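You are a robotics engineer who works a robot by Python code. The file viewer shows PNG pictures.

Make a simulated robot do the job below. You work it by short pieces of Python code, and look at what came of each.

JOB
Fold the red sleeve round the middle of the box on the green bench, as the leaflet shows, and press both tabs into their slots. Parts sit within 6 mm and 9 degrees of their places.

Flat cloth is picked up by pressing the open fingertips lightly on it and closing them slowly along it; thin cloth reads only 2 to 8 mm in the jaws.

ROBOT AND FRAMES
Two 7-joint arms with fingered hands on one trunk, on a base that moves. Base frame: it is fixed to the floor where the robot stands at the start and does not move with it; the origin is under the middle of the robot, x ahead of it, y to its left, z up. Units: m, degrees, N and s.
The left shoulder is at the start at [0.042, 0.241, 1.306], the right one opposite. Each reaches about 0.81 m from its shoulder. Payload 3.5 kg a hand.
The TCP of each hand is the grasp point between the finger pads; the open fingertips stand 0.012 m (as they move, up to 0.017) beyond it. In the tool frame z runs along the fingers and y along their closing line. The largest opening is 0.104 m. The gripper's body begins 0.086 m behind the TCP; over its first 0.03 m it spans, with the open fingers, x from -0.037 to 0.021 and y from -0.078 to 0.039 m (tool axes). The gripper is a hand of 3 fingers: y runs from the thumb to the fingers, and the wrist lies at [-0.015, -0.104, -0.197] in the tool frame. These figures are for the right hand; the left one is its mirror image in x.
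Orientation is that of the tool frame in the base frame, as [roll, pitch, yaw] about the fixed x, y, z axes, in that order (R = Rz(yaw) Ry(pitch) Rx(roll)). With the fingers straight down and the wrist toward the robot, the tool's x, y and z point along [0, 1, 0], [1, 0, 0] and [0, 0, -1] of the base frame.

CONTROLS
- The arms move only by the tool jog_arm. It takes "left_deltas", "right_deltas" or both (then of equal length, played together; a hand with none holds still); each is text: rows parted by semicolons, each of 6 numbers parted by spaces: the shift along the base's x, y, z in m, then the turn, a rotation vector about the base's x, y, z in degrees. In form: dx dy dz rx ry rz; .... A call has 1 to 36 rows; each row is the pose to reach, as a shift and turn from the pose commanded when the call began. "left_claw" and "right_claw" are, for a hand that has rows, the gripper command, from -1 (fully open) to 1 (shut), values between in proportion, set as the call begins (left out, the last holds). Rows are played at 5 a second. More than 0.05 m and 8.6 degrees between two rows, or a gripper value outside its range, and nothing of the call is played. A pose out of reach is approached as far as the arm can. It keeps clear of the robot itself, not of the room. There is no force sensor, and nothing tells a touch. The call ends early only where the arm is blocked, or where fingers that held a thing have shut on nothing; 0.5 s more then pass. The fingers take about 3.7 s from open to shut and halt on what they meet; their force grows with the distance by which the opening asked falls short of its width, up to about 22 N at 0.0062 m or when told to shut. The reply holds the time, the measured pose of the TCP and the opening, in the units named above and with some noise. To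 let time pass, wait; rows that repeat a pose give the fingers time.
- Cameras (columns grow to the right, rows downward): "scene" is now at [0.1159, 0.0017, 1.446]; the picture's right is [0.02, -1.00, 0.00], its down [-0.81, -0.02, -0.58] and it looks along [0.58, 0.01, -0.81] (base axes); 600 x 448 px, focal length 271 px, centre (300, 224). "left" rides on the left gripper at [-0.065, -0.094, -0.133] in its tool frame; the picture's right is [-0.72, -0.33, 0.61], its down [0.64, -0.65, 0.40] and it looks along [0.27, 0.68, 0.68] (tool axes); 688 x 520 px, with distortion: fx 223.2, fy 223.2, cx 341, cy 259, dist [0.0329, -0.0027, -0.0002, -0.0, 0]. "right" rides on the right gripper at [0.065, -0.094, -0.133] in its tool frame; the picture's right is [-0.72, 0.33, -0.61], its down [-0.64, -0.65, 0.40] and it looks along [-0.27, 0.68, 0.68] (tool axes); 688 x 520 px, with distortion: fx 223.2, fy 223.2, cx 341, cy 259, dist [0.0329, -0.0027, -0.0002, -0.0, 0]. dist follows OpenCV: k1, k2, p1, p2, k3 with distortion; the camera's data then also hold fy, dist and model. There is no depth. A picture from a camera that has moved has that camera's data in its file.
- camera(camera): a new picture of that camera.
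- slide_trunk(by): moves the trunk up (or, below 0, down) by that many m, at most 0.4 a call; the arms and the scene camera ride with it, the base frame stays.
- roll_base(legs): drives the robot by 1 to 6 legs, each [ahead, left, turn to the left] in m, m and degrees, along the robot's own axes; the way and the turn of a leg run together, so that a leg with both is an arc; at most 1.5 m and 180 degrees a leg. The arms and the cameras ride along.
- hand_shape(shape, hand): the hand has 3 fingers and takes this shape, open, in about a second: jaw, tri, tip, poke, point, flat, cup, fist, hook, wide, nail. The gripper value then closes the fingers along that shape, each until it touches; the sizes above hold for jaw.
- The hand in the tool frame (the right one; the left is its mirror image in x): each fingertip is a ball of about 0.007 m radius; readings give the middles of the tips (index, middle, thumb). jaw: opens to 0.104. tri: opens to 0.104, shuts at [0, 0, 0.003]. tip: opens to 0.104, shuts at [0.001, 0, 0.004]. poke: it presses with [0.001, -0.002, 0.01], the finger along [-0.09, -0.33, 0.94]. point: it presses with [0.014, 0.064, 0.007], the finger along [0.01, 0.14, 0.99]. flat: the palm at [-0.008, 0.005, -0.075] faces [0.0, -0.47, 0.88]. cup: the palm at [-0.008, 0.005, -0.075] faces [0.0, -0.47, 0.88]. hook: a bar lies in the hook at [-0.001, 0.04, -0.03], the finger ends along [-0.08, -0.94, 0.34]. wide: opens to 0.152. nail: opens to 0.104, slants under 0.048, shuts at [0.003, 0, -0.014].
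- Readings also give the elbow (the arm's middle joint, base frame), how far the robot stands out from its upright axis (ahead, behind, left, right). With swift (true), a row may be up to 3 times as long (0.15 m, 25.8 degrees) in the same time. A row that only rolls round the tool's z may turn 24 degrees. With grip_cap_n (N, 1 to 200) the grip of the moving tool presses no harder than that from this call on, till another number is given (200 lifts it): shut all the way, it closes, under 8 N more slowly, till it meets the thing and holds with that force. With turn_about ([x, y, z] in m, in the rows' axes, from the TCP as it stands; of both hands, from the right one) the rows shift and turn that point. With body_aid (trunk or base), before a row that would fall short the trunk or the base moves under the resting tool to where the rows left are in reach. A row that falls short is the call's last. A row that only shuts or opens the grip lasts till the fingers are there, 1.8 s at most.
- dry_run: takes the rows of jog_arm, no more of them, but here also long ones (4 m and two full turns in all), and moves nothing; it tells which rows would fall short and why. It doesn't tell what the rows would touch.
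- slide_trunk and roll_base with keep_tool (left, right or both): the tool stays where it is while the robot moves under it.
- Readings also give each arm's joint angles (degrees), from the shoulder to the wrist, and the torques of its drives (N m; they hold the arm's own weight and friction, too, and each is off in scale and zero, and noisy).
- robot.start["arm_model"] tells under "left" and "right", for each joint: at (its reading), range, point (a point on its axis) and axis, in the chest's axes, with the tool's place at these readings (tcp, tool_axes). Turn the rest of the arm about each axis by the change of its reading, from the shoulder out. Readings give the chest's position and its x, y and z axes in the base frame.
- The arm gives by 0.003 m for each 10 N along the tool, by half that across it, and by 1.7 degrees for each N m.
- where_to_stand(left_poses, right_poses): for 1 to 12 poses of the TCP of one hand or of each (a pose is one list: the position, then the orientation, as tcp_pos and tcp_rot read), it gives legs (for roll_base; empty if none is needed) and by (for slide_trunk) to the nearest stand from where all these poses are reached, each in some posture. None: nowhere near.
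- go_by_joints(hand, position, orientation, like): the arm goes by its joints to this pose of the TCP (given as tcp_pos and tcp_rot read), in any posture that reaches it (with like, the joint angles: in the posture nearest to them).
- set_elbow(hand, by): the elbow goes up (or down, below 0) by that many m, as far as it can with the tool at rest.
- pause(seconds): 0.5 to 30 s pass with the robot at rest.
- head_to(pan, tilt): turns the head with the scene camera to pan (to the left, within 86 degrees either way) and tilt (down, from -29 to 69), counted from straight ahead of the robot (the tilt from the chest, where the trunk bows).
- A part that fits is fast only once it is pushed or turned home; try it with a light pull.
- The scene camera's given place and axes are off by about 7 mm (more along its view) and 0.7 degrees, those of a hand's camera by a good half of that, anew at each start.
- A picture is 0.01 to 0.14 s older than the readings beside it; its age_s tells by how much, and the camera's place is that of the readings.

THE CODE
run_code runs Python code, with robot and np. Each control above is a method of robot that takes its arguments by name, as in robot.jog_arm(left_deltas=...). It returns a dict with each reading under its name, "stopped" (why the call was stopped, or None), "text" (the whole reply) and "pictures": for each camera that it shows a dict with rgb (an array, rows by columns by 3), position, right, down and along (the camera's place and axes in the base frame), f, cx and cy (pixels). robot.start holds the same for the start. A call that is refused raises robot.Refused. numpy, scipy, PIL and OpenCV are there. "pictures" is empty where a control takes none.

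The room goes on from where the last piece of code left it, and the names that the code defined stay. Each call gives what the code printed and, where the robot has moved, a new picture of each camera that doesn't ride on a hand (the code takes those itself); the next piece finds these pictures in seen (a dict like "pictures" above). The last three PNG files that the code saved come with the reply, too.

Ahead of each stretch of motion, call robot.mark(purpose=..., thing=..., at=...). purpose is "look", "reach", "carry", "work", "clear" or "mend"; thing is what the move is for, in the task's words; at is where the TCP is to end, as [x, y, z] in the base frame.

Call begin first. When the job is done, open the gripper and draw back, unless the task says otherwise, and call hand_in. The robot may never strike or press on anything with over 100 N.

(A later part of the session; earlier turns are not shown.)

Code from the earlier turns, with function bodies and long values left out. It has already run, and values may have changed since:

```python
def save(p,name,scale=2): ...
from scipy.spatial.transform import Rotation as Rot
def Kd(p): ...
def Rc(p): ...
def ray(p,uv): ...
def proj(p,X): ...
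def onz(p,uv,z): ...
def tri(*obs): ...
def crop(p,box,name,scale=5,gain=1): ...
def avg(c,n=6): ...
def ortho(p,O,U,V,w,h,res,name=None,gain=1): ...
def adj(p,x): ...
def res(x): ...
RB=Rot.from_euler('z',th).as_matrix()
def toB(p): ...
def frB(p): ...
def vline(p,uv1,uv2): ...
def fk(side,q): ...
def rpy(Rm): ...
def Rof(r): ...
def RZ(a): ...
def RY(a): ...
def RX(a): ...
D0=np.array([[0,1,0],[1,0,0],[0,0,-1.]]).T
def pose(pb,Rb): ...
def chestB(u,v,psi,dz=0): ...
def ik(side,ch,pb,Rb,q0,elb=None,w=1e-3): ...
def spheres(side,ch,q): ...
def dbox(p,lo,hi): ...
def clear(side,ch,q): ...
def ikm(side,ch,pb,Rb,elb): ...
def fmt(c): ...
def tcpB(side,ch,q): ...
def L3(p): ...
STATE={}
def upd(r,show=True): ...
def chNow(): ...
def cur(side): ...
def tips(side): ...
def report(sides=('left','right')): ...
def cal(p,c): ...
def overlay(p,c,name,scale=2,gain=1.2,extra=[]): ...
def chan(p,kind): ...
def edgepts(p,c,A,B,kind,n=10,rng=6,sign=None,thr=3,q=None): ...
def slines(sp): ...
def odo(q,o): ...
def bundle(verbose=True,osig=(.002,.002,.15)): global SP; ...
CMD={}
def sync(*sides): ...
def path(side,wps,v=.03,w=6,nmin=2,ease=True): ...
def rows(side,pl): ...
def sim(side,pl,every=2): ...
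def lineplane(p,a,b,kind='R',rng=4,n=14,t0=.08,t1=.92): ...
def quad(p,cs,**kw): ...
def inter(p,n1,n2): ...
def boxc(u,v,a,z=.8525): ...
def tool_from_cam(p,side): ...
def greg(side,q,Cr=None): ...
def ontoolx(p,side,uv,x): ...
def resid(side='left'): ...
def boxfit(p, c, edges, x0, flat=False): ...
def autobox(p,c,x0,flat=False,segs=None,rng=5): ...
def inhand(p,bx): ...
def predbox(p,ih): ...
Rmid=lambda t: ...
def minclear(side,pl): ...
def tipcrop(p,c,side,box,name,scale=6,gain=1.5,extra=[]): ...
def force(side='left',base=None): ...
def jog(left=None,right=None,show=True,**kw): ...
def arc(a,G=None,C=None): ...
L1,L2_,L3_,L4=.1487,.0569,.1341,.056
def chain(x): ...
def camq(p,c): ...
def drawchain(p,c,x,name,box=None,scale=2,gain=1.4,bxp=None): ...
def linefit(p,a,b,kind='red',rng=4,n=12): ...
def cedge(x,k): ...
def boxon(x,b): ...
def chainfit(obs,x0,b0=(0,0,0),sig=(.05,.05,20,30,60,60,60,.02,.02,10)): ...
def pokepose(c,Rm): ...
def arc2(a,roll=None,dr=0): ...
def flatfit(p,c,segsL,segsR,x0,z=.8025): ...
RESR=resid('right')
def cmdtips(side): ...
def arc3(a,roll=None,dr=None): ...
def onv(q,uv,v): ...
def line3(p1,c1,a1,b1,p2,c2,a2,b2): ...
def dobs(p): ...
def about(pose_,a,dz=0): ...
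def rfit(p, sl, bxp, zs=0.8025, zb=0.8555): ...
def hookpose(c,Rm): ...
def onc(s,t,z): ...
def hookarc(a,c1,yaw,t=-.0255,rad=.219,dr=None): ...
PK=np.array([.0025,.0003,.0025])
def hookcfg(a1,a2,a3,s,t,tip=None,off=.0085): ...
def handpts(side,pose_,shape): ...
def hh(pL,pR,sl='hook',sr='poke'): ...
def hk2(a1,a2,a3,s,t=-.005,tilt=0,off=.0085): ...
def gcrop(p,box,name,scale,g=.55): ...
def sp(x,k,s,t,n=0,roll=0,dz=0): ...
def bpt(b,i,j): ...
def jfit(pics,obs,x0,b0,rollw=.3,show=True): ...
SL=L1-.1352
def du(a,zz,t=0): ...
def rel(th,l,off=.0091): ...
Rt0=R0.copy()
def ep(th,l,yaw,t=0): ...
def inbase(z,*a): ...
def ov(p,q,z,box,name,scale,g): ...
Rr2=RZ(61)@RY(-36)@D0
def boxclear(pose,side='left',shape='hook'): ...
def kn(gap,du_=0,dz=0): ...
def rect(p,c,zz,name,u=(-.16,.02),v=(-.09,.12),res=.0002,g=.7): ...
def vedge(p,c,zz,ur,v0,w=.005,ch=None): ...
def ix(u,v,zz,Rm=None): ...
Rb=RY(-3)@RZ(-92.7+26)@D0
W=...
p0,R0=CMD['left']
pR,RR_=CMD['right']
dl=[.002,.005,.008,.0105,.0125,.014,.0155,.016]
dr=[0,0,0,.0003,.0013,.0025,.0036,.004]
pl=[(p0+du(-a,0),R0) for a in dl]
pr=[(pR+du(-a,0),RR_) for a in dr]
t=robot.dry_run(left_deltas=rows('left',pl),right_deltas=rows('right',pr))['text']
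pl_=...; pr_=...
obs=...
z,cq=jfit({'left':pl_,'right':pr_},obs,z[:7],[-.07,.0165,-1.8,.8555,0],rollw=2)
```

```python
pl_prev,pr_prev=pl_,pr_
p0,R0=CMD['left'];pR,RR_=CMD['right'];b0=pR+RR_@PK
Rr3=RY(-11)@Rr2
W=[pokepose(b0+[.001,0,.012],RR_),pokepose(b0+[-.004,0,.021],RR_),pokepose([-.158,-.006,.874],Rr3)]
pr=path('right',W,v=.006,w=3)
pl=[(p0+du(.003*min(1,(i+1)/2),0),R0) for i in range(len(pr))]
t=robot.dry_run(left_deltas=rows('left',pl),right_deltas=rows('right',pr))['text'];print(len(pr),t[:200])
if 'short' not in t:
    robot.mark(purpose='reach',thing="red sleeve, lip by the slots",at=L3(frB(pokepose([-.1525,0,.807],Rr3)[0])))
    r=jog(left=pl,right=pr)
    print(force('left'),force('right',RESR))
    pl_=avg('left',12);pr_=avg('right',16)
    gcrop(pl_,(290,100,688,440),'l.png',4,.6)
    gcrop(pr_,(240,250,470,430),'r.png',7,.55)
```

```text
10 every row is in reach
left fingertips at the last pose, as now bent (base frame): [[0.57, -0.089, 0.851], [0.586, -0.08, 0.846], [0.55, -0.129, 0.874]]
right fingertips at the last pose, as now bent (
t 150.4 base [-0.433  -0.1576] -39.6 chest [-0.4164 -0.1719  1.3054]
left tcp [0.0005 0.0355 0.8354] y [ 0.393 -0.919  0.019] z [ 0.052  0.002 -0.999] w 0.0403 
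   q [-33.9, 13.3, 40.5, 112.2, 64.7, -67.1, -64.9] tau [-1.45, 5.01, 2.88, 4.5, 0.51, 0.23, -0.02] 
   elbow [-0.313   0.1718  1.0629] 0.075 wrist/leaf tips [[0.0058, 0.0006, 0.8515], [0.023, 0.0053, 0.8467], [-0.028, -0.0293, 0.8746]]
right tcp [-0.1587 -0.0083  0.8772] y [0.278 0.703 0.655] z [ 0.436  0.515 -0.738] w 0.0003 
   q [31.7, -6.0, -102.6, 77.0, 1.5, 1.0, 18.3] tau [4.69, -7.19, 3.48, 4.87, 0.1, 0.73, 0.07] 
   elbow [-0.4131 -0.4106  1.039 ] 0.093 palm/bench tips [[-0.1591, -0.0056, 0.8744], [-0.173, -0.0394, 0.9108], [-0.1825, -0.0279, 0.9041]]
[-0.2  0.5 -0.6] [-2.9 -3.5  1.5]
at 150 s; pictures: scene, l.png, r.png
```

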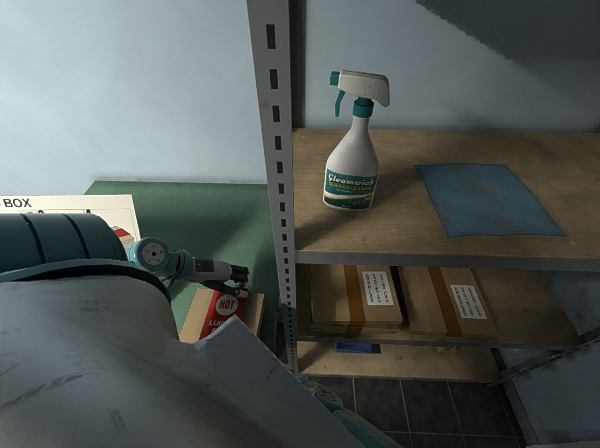

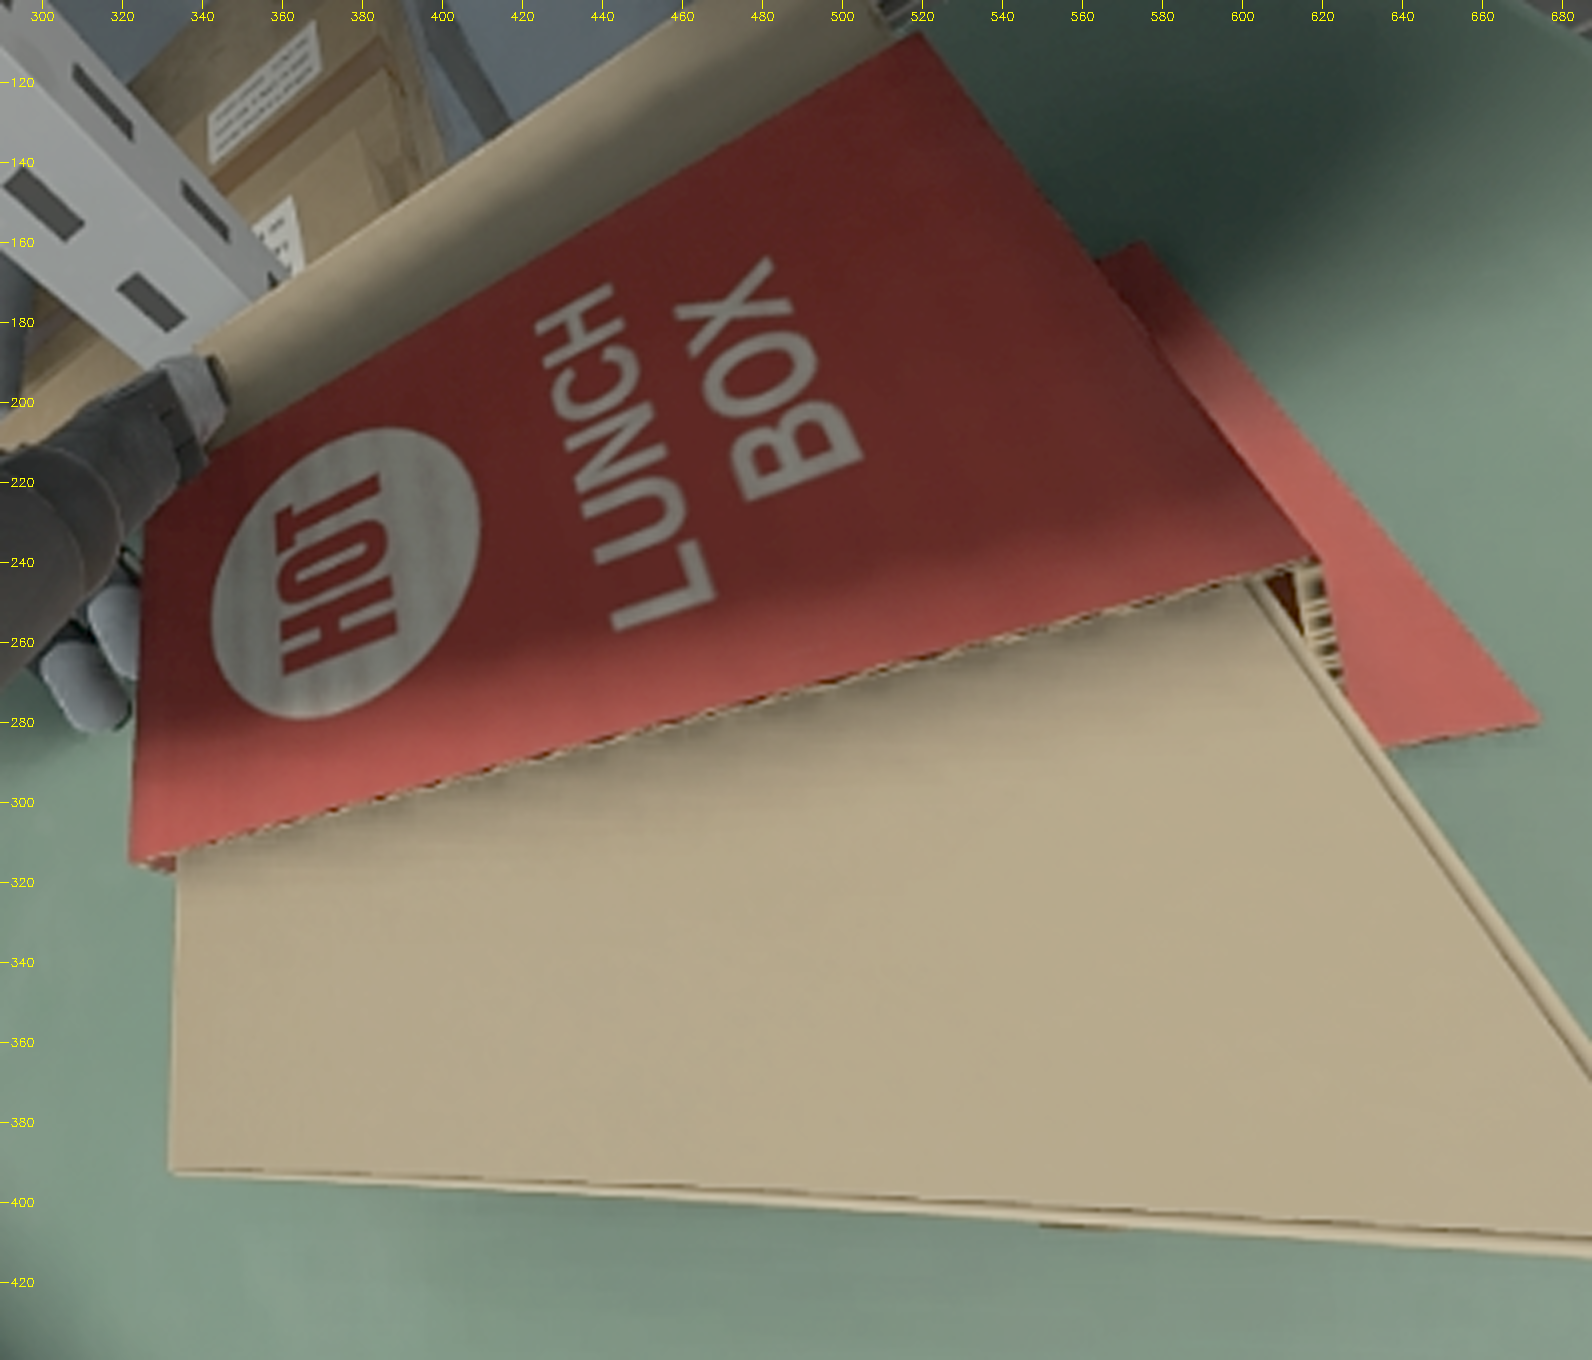

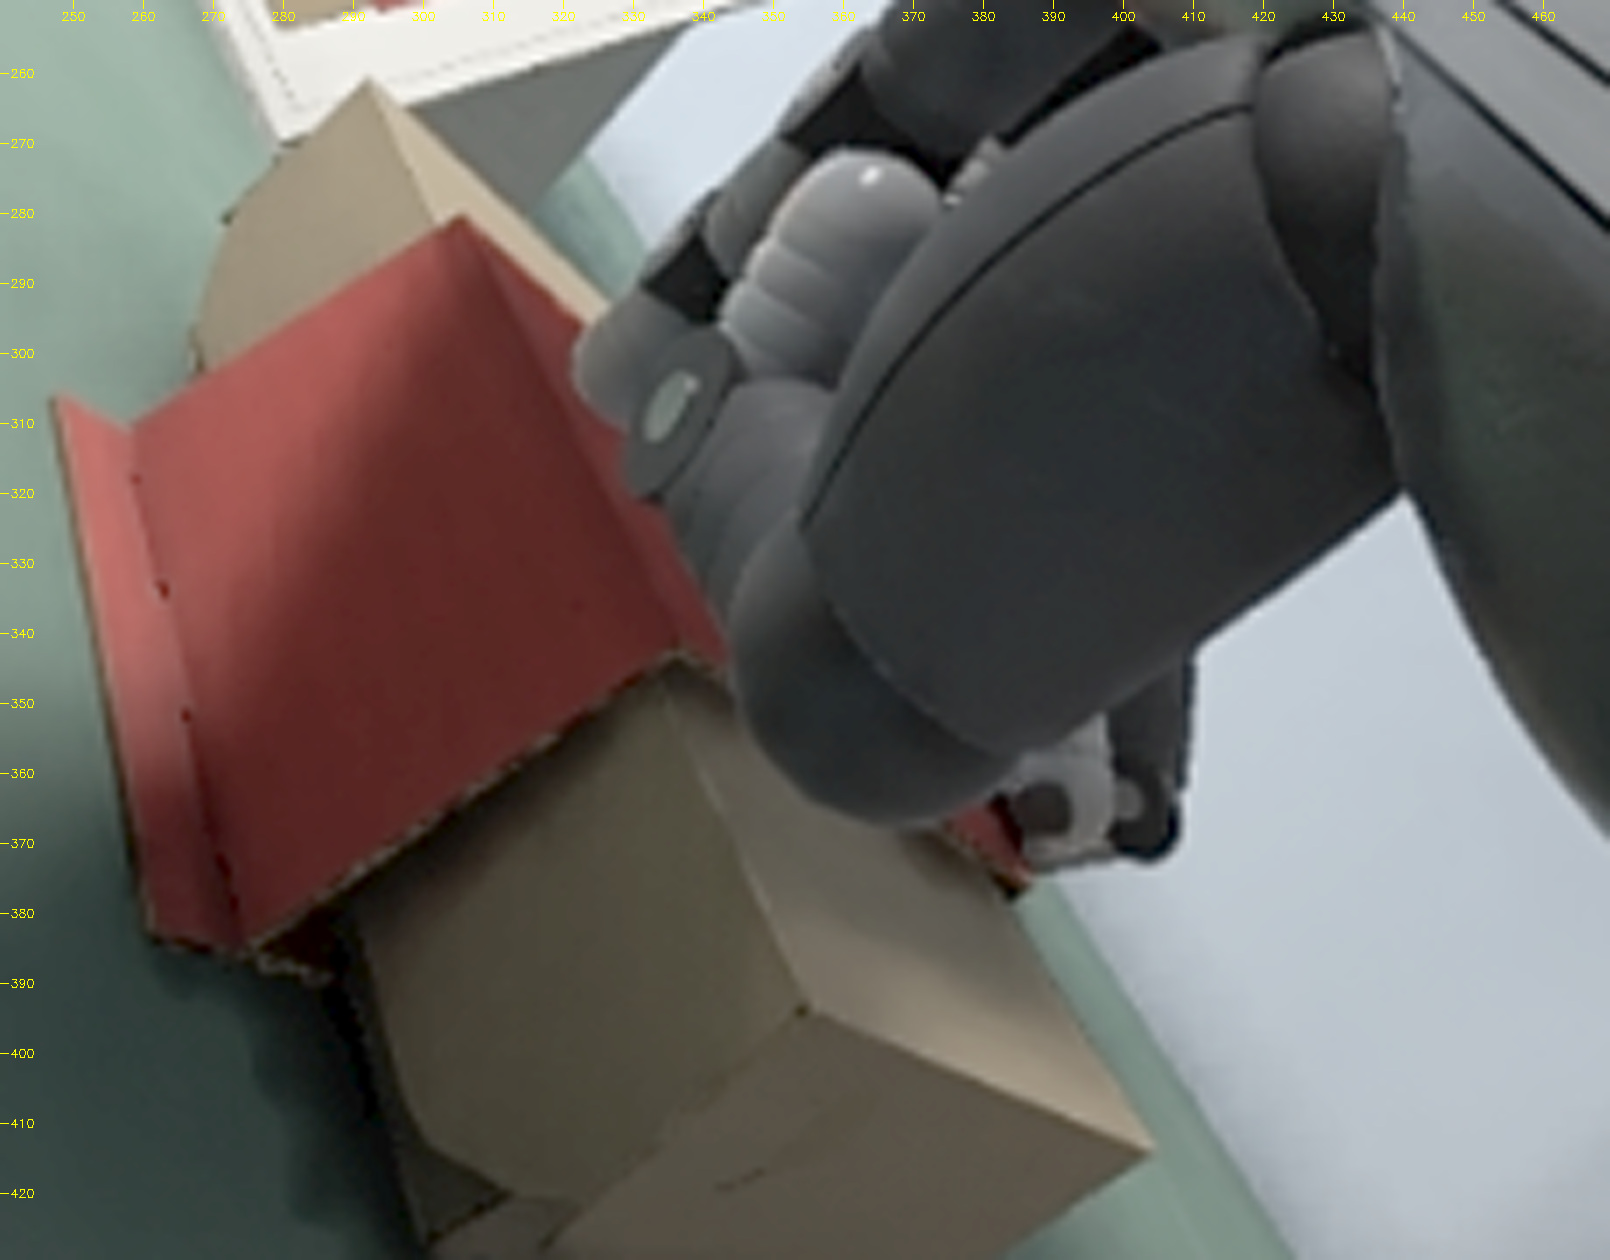

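```python
obs=[('left',(2,0,.04,-.001),(321.8,314.8)),('left',('b',1,1),(331.5,392)),('left',(2,L3_,.04,-.001),(617.5,238.3)),('left',(2,L3_,-.04,-.001),(518,107.8)),('left',(0,0,.04,.001),(674.8,279.2)),('left',(0,0,-.04,.001),(574.5,159.5)),
('right',(0,0,-.04),(261,383.3)),('right',(0,0,.04,.001),(247.3,305.7)),('right',(3,L4,-.04),(274.3,385.5)),('right',(3,0,.04,-.001),(305.5,280.2)),('right',(3,0,-.04),(336.3,343.5)),('right',('b',-1,-1),(354.3,393.8)),('right',('b',1,-1),(404.6,414.2)),('right',('b',-1,1),(292,260.3)),('right',(2,0,-.04),(386.3,375.6))]
z,cq=jfit({'left':pl_,'right':pr_},obs,z[:7],[-.07,.0165,-1.8,.8555,0],rollw=2)
print('end in base',inbase(z,3,L4,0),'slot',SL)
def pose6(p): return L3(frB(p[0]))+[float(a) for a in Rot.from_matrix(RB@p[1]).as_euler('xyz',degrees=True)]
for v_ in(-.008,0,.008):
    print(robot.dry_run(right_deltas=rows('right',[pokepose([-.153,v_,.802],Rr3)]))['text'][:250])
```

```text
sleeve [-0.0097  0.0105 -1.3544  0.4445 83.198  96.4698 81.3552  0.33  ] total 261.0 box [-0.0737  0.0144 -3.0187  0.8553  0.2289] cams [-0.     -0.0003 -0.0001 -0.0073  0.2571  0.282   0.0001  0.0003  0.0013 -0.1586  0.0409 -0.2167]
res [[0.1, 0.3], [-0.2, 0.1], [-0.3, -0.1], [0.4, 0.1], [0.2, -0.4], [-0.0, 0.1], [0.2, 0.5], [0.6, -0.0], [0.3, -0.7], [-1.1, 0.0], [-0.1, -0.4], [0.4, -0.2], [-0.4, 0.6], [-0.6, -0.3], [0.3, 0.6]]
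box rel (ideal -0.0676,0) [-0.064   0.0024] c3 [-0.1375  0.0132  0.8592] end [-0.1458  0.0137  0.8038] slot [-0.1449  0.0137  0.8018]
end in base [0.0126 0.     0.002 ] slot 0.013500000000000012
right hand would fall short: row 1 (row 1: the arm would meet the robot's body; short by 0.036 m and 0.0 degrees; the last pose is in reach with the trunk moved by -0.05 m; with body_aid the robot looks for a place from which the rows are in reach)
r
right hand would fall short: row 1 (row 1: the arm would meet the robot's body; short by 0.041 m and 0.0 degrees; the last pose is in reach with the trunk moved by -0.05 m; with body_aid the robot looks for a place from which the rows are in reach)
r
right hand would fall short: row 1 (row 1: the arm would meet the robot's body; short by 0.047 m and 0.0 degrees; the last pose is in reach with the trunk moved by -0.1 m; with body_aid the robot looks for a place from which the rows are in reach)
ri
at 150 s; pictures: scene
```

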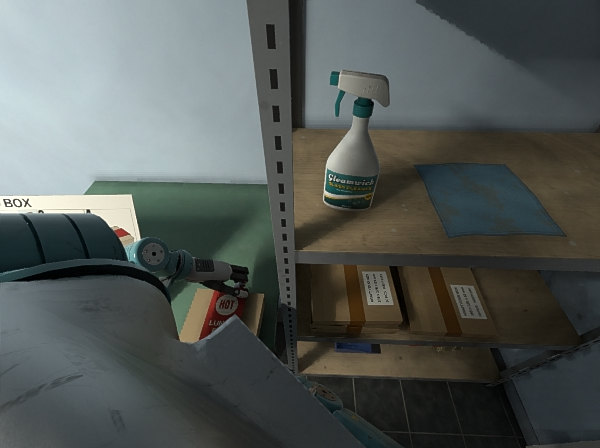

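```python
r=upd(robot.slide_trunk(by=-.055,keep_tool='left'))
print(r['text'][:200]);print(STATE['chest axes'])
print(CMD['left'][0],CMD['right'][0]);print(cmdtips('left'),cmdtips('right'))
pl_=avg('left',12);pr_=avg('right',16)
gcrop(pl_,(290,60,688,440),'l.png',4,.6)
gcrop(pr_,(260,190,490,400),'r.png',7,.55)
```

```text
t 151.7 base [-0.433  -0.1576] -39.6 chest [-0.408  -0.1791  1.2498]
left tcp [0.0004 0.0356 0.8358] y [ 0.393 -0.919  0.019] z [ 0.052  0.002 -0.999] w 0.0403 
   q [-36.3, 14.2, 46.6, 122.7, 67.9, -73.0, -58.4] tau [-2.72, 5.56, 3.38, 4.57, 0.64, 0.27, 0.03] 
   elbow [-0.3148  0.1782  1.0202] 0.076 wrist/leaf tips [[0.0058, 0.0007, 0.8519], [0.023, 0.0055, 0.8471], [-0.0281, -0.0291, 0.875]]
right tcp [-0.1572 -0.007   0.8233] y [0.277 0.704 0.654] z [ 0.435  0.515 -0.739] w 0.0003 
   q [32.0, -5.9, -102.4, 78.3, 5.1, -0.6, 13.0] tau [4.74, -6.5, 3.6, 5.13, -0.02, 0.79, 0.14] 
   elbow [-0.4127 -0.4132  0.9798] 0.038 palm/bench tips [[-0.1576, -0.0043, 0.8205], [-0.1714, -0.0381, 0.857], [-0.181, -0.0266, 0.8502]]
time: 151.7
left_tcp_pos: [0.5552, -0.0589, 0.8358]
left_tcp_rot: [178.9, -2.8, 42.7]
left_width: 0.0403
left_shape: hook
left_fingertips: [[-0.008, 0.0345, -0.0159], [0.0094, 0.0368, -0.0101], [-0.04
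[[0.9342, -0.344, -0.0947], [0.3456, 0.9384, 0.0], [0.0889, -0.0327, 0.9955]]
[-0.0016  0.0359  0.8365] [-0.157  -0.0087  0.8761]
(array([[ 0.0049,  0.001 ,  0.851 ],
       [ 0.0233,  0.0051,  0.846 ],
       [-0.0279, -0.0287,  0.875 ]]), 'every row is in reach\nleft fingertips at the last pose, as now bent (base frame)') (array([[-0.1575, -0.0051,  0.82  ],
       [-0.1708, -0.0396,  0.856 ],
       [-0.1813, -0.0274,  0.85  ]]), 'every row is in reach\nright fingertips at the last pose, as now bent (base frame')
at 152 s; pictures: scene, l.png, r.png
```

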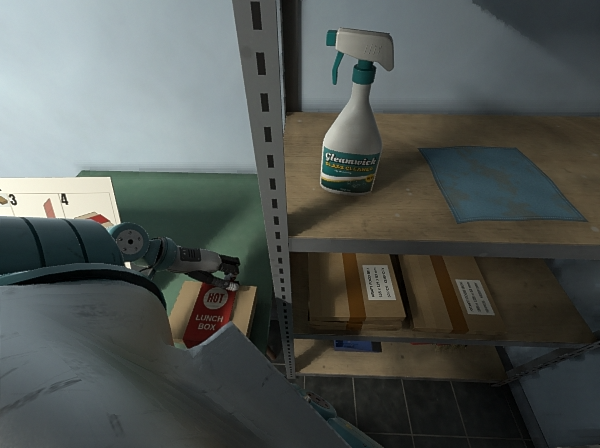

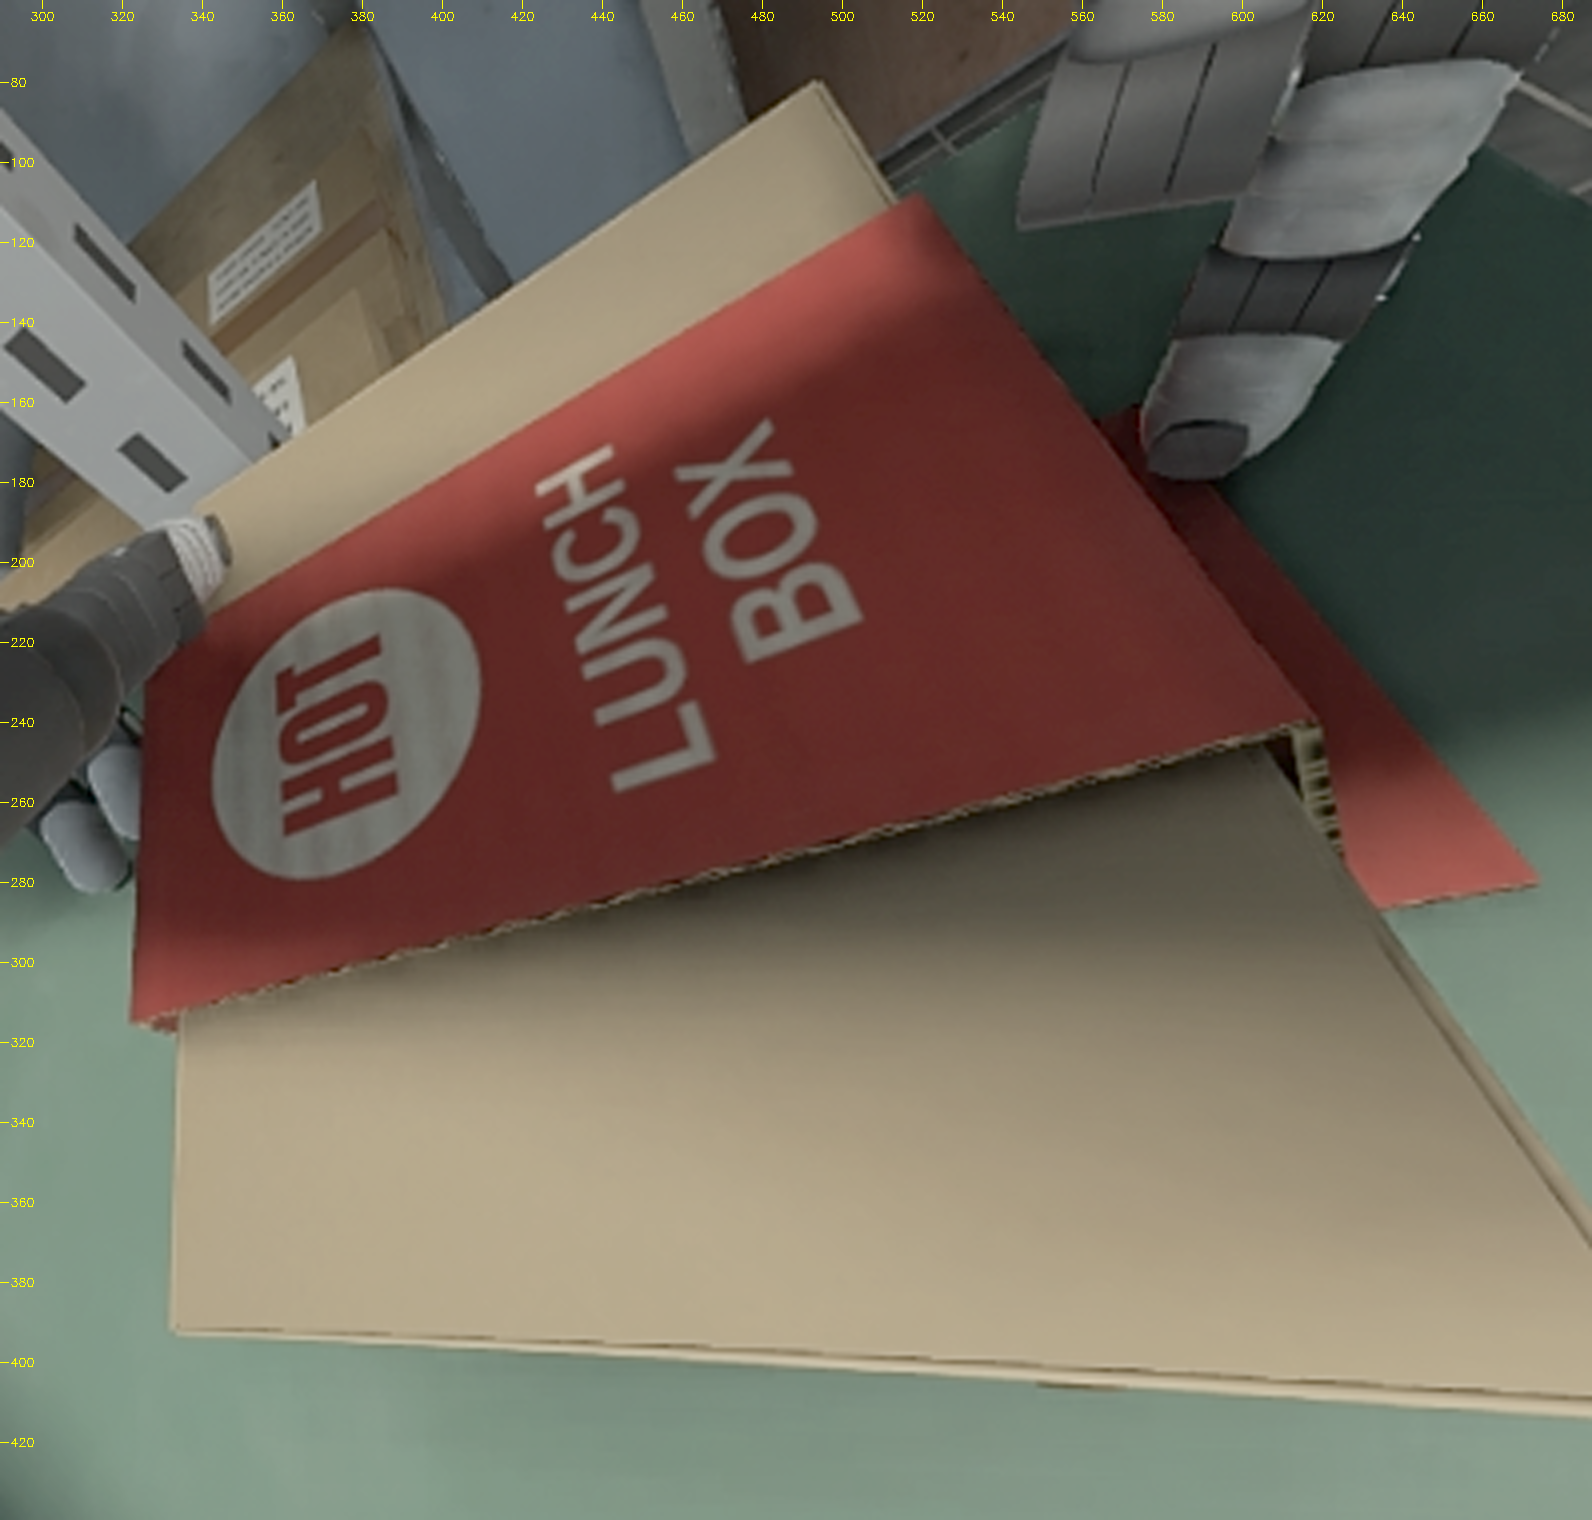

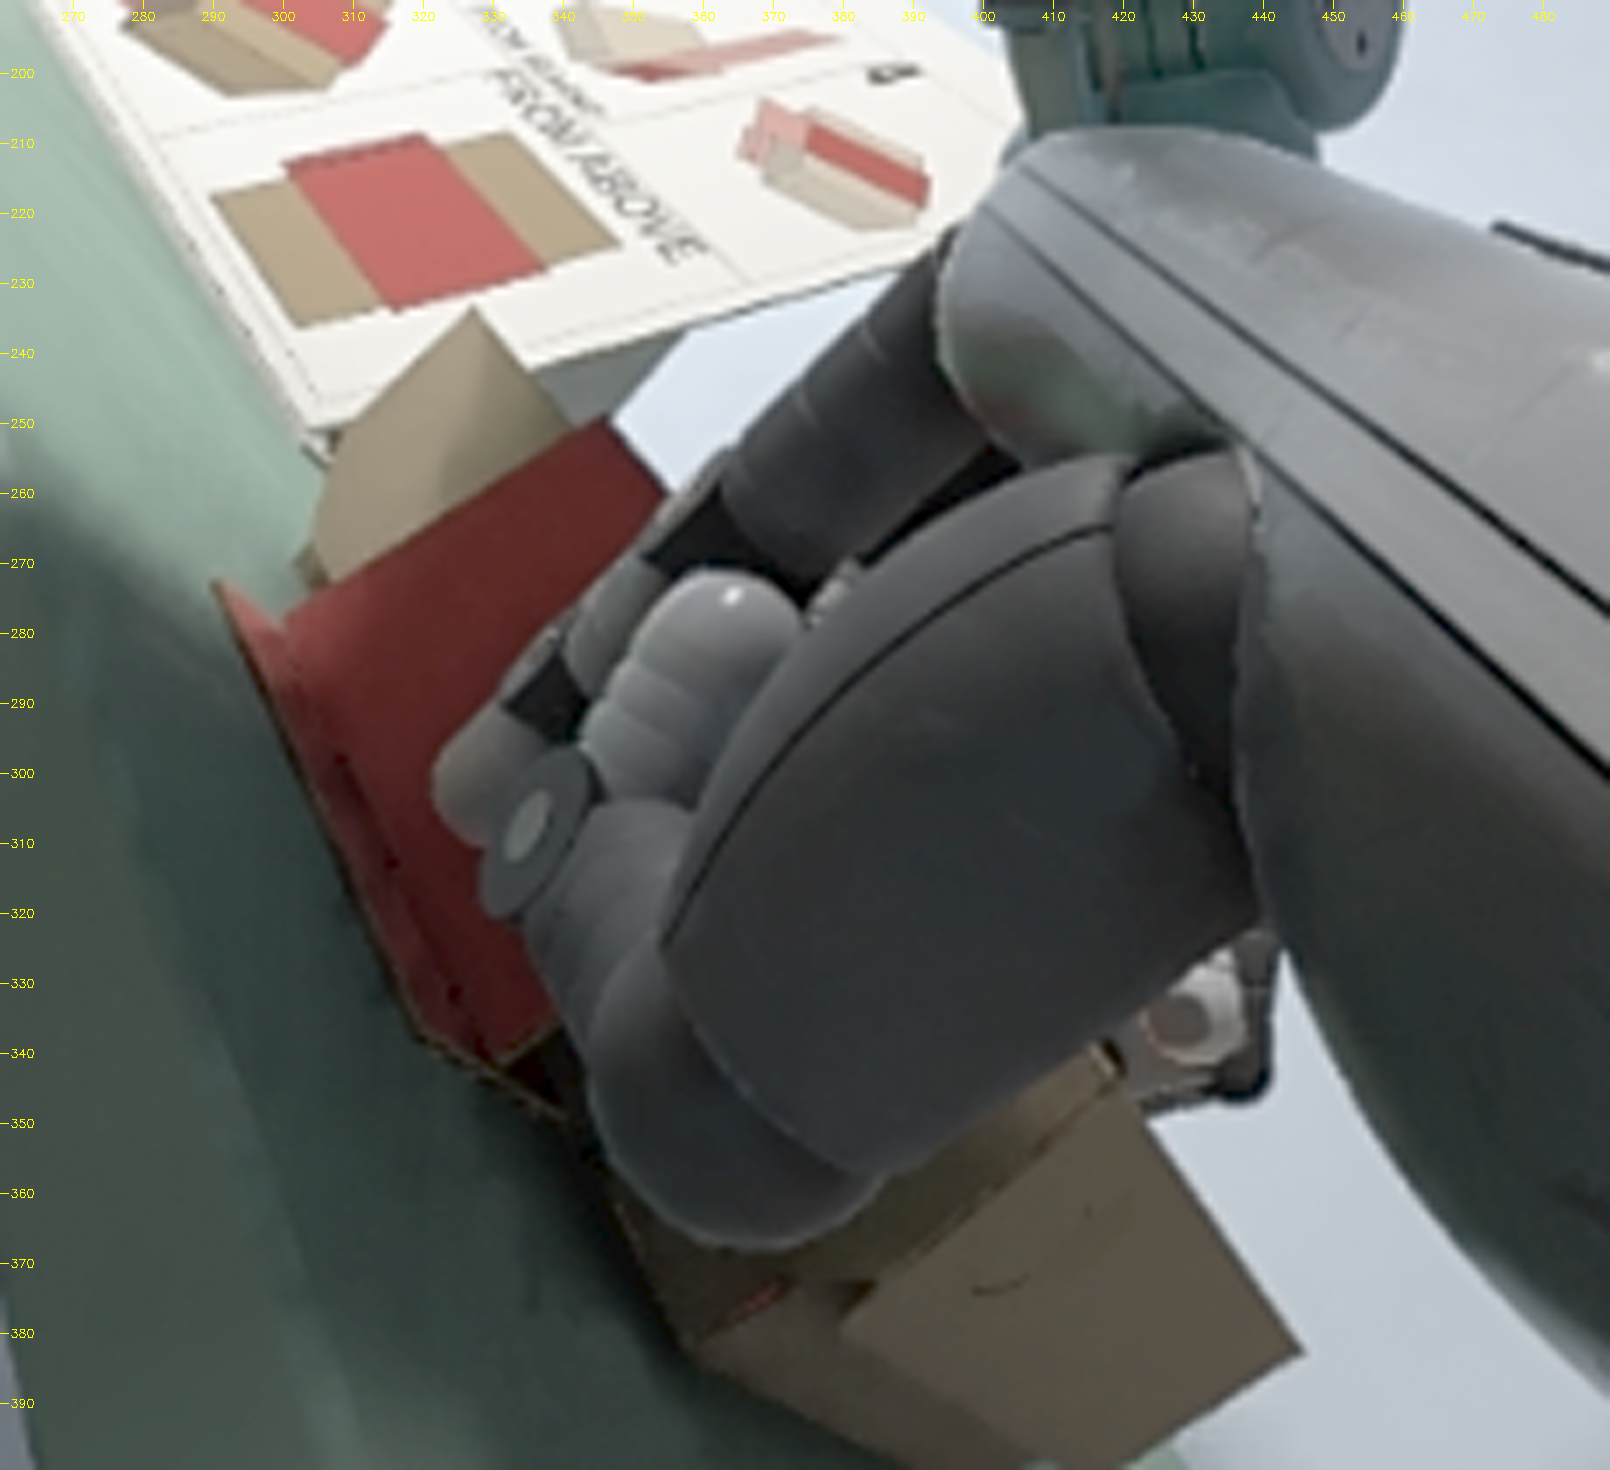

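```python
sync()
pR,RR_=CMD['right'];q=camq(pl_,'left')
def ray(q,uv):
    a=toB(q['position']);b=toB(onz(q,uv,.8));return a,(b-a)/np.linalg.norm(b-a)
KS=[]
for uv in((544.5,116),(550,85),(556,70)):
    a,d=ray(q,uv);a_=RR_.T@(a-pR);d_=RR_.T@d
    k=a_+d_*(-.0205-a_[0])/d_[0];KS.append(k);print(uv,np.round(k,4),np.round(pR+RR_@k,4))
for yaw,til,t2 in [(61,-36,11),(61,-36,22),(61,-30,25),(70,-30,25),(75,-30,30),(61,-25,30)]:
    Rm=RY(-t2)@RZ(yaw)@RY(til)@D0
    pl=[pokepose([-.156,-.001,.815],Rm),pokepose([-.155,0,.801],Rm)]
    pp=pokepose([-.155,0,.809],Rm)
    print(yaw,til,t2,robot.dry_run(right_deltas=rows('right',pl))['text'][:150].replace('\n',' '),fmt(minclear('right',pl)),[np.round(pp[0]+Rm@k,3).tolist() for k in KS],'low',np.round((handpts('right',pp,'poke')[0][:,2]-handpts('right',pp,'poke')[1]),3))
```

```text
Traceback (most recent call last):
  File "code2", line 22, in onz
    v=ray(p,uv); return p['position']+v*(z-p['position'][2])/v[2]
  File "code108", line 4, in ray
    a=toB(q['position']);b=toB(onz(q,uv,.8));return a,(b-a)/np.linalg.norm(b-a)
                               ~~~^^^^^^^^^
  File "code2", line 22, in onz
    v=ray(p,uv); return p['position']+v*(z-p['position'][2])/v[2]
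  File "code108", line 4, in ray
    a=toB(q['position']);b=toB(onz(q,uv,.8));return a,(b-a)/np.linalg.norm(b-a)
RecursionError: maximum recursion depth exceeded
at 152 s; pictures: none, as the robot has not moved
```

```python
import linecache,ast
src=''.join(linecache.getlines('code2'))
for n in ast.parse(src).body:
    if isinstance(n,ast.FunctionDef) and n.name=='ray':
        s_=ast.get_source_segment(src,n);print(s_);exec(s_,globals())
KS=[]
for uv in((544.5,116),(550,85),(556,70)):
    a=toB(q['position']);d=toB(onz(q,uv,.8))-a;a_=RR_.T@(a-pR);d_=RR_.T@d
    k=a_+d_*(-.0205-a_[0])/d_[0];KS.append(k);print(uv,np.round(k,4),np.round(pR+RR_@k,4))
for yaw,til,t2 in [(61,-36,11),(61,-36,22),(61,-30,25),(70,-30,25),(75,-30,30),(61,-25,30)]:
    Rm=RY(-t2)@RZ(yaw)@RY(til)@D0
    pl=[pokepose([-.156,-.001,.815],Rm),pokepose([-.155,0,.801],Rm)]
    pp=pokepose([-.155,0,.809],Rm)
    print(yaw,til,t2,robot.dry_run(right_deltas=rows('right',pl))['text'][:150].replace('\n',' '),fmt(minclear('right',pl)),[np.round(pp[0]+Rm@k,3).tolist() for k in KS],'low',np.round((handpts('right',pp,'poke')[0][:,2]-handpts('right',pp,'poke')[1]),3))
```

```text
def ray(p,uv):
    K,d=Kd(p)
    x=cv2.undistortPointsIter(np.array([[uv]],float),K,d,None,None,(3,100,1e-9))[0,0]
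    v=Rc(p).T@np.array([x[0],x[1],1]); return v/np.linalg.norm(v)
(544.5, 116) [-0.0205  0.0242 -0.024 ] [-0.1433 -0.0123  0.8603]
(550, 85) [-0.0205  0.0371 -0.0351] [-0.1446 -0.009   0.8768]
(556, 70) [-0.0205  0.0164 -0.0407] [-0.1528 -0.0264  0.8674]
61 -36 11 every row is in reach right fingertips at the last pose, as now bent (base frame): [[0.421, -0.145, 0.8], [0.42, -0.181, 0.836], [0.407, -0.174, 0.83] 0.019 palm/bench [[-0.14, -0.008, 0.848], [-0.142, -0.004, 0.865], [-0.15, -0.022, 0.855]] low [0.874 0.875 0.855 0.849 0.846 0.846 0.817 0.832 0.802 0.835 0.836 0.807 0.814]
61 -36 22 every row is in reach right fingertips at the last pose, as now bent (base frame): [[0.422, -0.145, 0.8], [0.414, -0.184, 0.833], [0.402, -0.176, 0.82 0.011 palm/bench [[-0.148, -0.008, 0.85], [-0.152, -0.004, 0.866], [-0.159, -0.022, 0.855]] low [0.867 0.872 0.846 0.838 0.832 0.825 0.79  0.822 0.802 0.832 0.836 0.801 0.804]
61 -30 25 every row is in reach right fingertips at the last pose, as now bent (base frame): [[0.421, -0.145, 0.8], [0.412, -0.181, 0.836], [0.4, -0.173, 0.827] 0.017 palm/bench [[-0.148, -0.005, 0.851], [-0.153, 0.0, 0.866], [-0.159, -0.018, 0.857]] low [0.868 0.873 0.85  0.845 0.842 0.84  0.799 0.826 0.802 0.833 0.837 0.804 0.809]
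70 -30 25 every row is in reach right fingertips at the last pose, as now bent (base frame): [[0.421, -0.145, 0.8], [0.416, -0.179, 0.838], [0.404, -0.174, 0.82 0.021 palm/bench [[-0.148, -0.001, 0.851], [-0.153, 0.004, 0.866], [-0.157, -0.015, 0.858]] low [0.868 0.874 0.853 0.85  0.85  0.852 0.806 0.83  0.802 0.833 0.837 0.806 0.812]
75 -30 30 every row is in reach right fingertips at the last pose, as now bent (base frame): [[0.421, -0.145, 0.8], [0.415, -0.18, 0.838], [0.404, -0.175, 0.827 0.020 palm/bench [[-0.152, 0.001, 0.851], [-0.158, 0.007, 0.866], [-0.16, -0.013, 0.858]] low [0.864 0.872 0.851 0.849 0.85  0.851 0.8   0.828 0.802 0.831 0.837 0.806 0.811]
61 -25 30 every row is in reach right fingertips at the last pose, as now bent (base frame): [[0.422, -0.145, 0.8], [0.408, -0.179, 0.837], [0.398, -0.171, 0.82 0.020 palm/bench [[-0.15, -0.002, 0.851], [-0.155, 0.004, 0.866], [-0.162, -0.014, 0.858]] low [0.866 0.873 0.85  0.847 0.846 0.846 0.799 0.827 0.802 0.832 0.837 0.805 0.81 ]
at 152 s; pictures: scene
```

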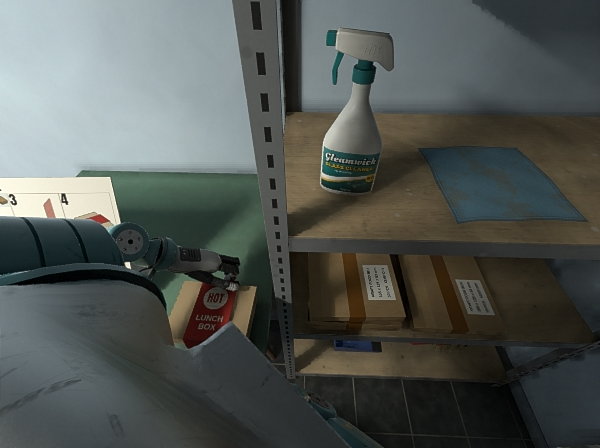

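```python
Rr4=RY(-20)@RZ(68)@RY(-28)@D0
W=[pokepose([-.165,-.001,.815],Rr4),pokepose([-.1655,0,.8035],Rr4)]
pr=path('right',W,v=.005,w=3)
pp=pokepose([-.165,0,.8055],Rr4);print([np.round(pp[0]+Rr4@k,3).tolist() for k in KS],np.round(handpts('right',pp,'poke')[0],3)[[6,11,12]],np.round((handpts('right',pp,'poke')[0][:,2]-handpts('right',pp,'poke')[1]),3))
t=robot.dry_run(right_deltas=rows('right',pr))['text'];print(len(pr),t[:200],fmt(minclear('right',pr)))
if 'short' not in t:
    robot.mark(purpose='reach',thing="red sleeve, lip by the slots",at=L3(frB(W[-1][0])))
    r=jog(right=pr);print(force('left'),force('right',RESR))
    pl_prev=avg('left',6);pr_prev=avg('right',6)
    if not r['stopped']:
        p0,R0=CMD['left'];pl=path('left',[(p0+du(-.010,0),None)],v=.002)
        robot.mark(purpose='work',thing='red sleeve',at=L3(frB(pl[-1][0])))
        r=jog(left=pl);print(force('left'),force('right',RESR))
    pl_=avg('left',12);pr_=avg('right',16)
    gcrop(pl_,(290,60,688,440),'l.png',4,.6)
    gcrop(pr_,(260,190,490,400),'r.png',7,.55)
```

```text
[[-0.154, -0.001, 0.846], [-0.157, 0.005, 0.862], [-0.163, -0.014, 0.855]] [[-0.297 -0.113  0.838]
 [-0.193 -0.037  0.816]
 [-0.211 -0.056  0.827]] [0.869 0.873 0.855 0.854 0.855 0.861 0.818 0.832 0.798 0.831 0.834 0.806 0.814]
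9 every row is in reach
right fingertips at the last pose, as now bent (base frame): [[0.412, -0.148, 0.803], [0.408, -0.181, 0.842], [0.395, -0.176, 0.834]] 0.030 palm/bench
t 153.8 base [-0.4331 -0.1577] -39.6 chest [-0.4089 -0.1795  1.2498]
right tcp [-0.1649 -0.003   0.8081] y [0.144 0.817 0.559] z [ 0.466  0.442 -0.766] w 0.0003 
   q [35.7, -8.5, -108.0, 77.3, 3.0, -3.7, 10.4] tau [3.21, -5.59, 1.73, 2.76, 0.14, 0.07, 0.12] 
   elbow [-0.3936 -0.4144  0.9909] 0.030 palm/bench tips [[-0.1652, -0.0008, 0.8048], [-0.18, -0.0301, 0.8448], [-0.1897, -0.0207, 0.8354]]
[-0.5  1.   1.1] [-2.2 -6.   7.9]
t 155.6 base [-0.433  -0.1576] -39.6 chest [-0.4086 -0.1793  1.2498]
left tcp [-0.0071  0.0346  0.835 ] y [ 0.398 -0.917  0.019] z [ 0.054  0.003 -0.999] w 0.0403 
   q [-37.4, 12.8, 46.6, 124.0, 67.8, -72.5, -58.6] tau [-4.17, 2.9, 1.32, 3.72, 0.51, -0.92, -0.08] 
   elbow [-0.3229  0.177   1.021 ] 0.081 palm/bench tips [[-0.0007, 0.0009, 0.8512], [0.0156, 0.0045, 0.8463], [-0.0353, -0.0304, 0.8741]]
[4.6 0.8 2. ] [-3.6 -2.4  6.7]
at 156 s; pictures: scene, l.png, r.png
```

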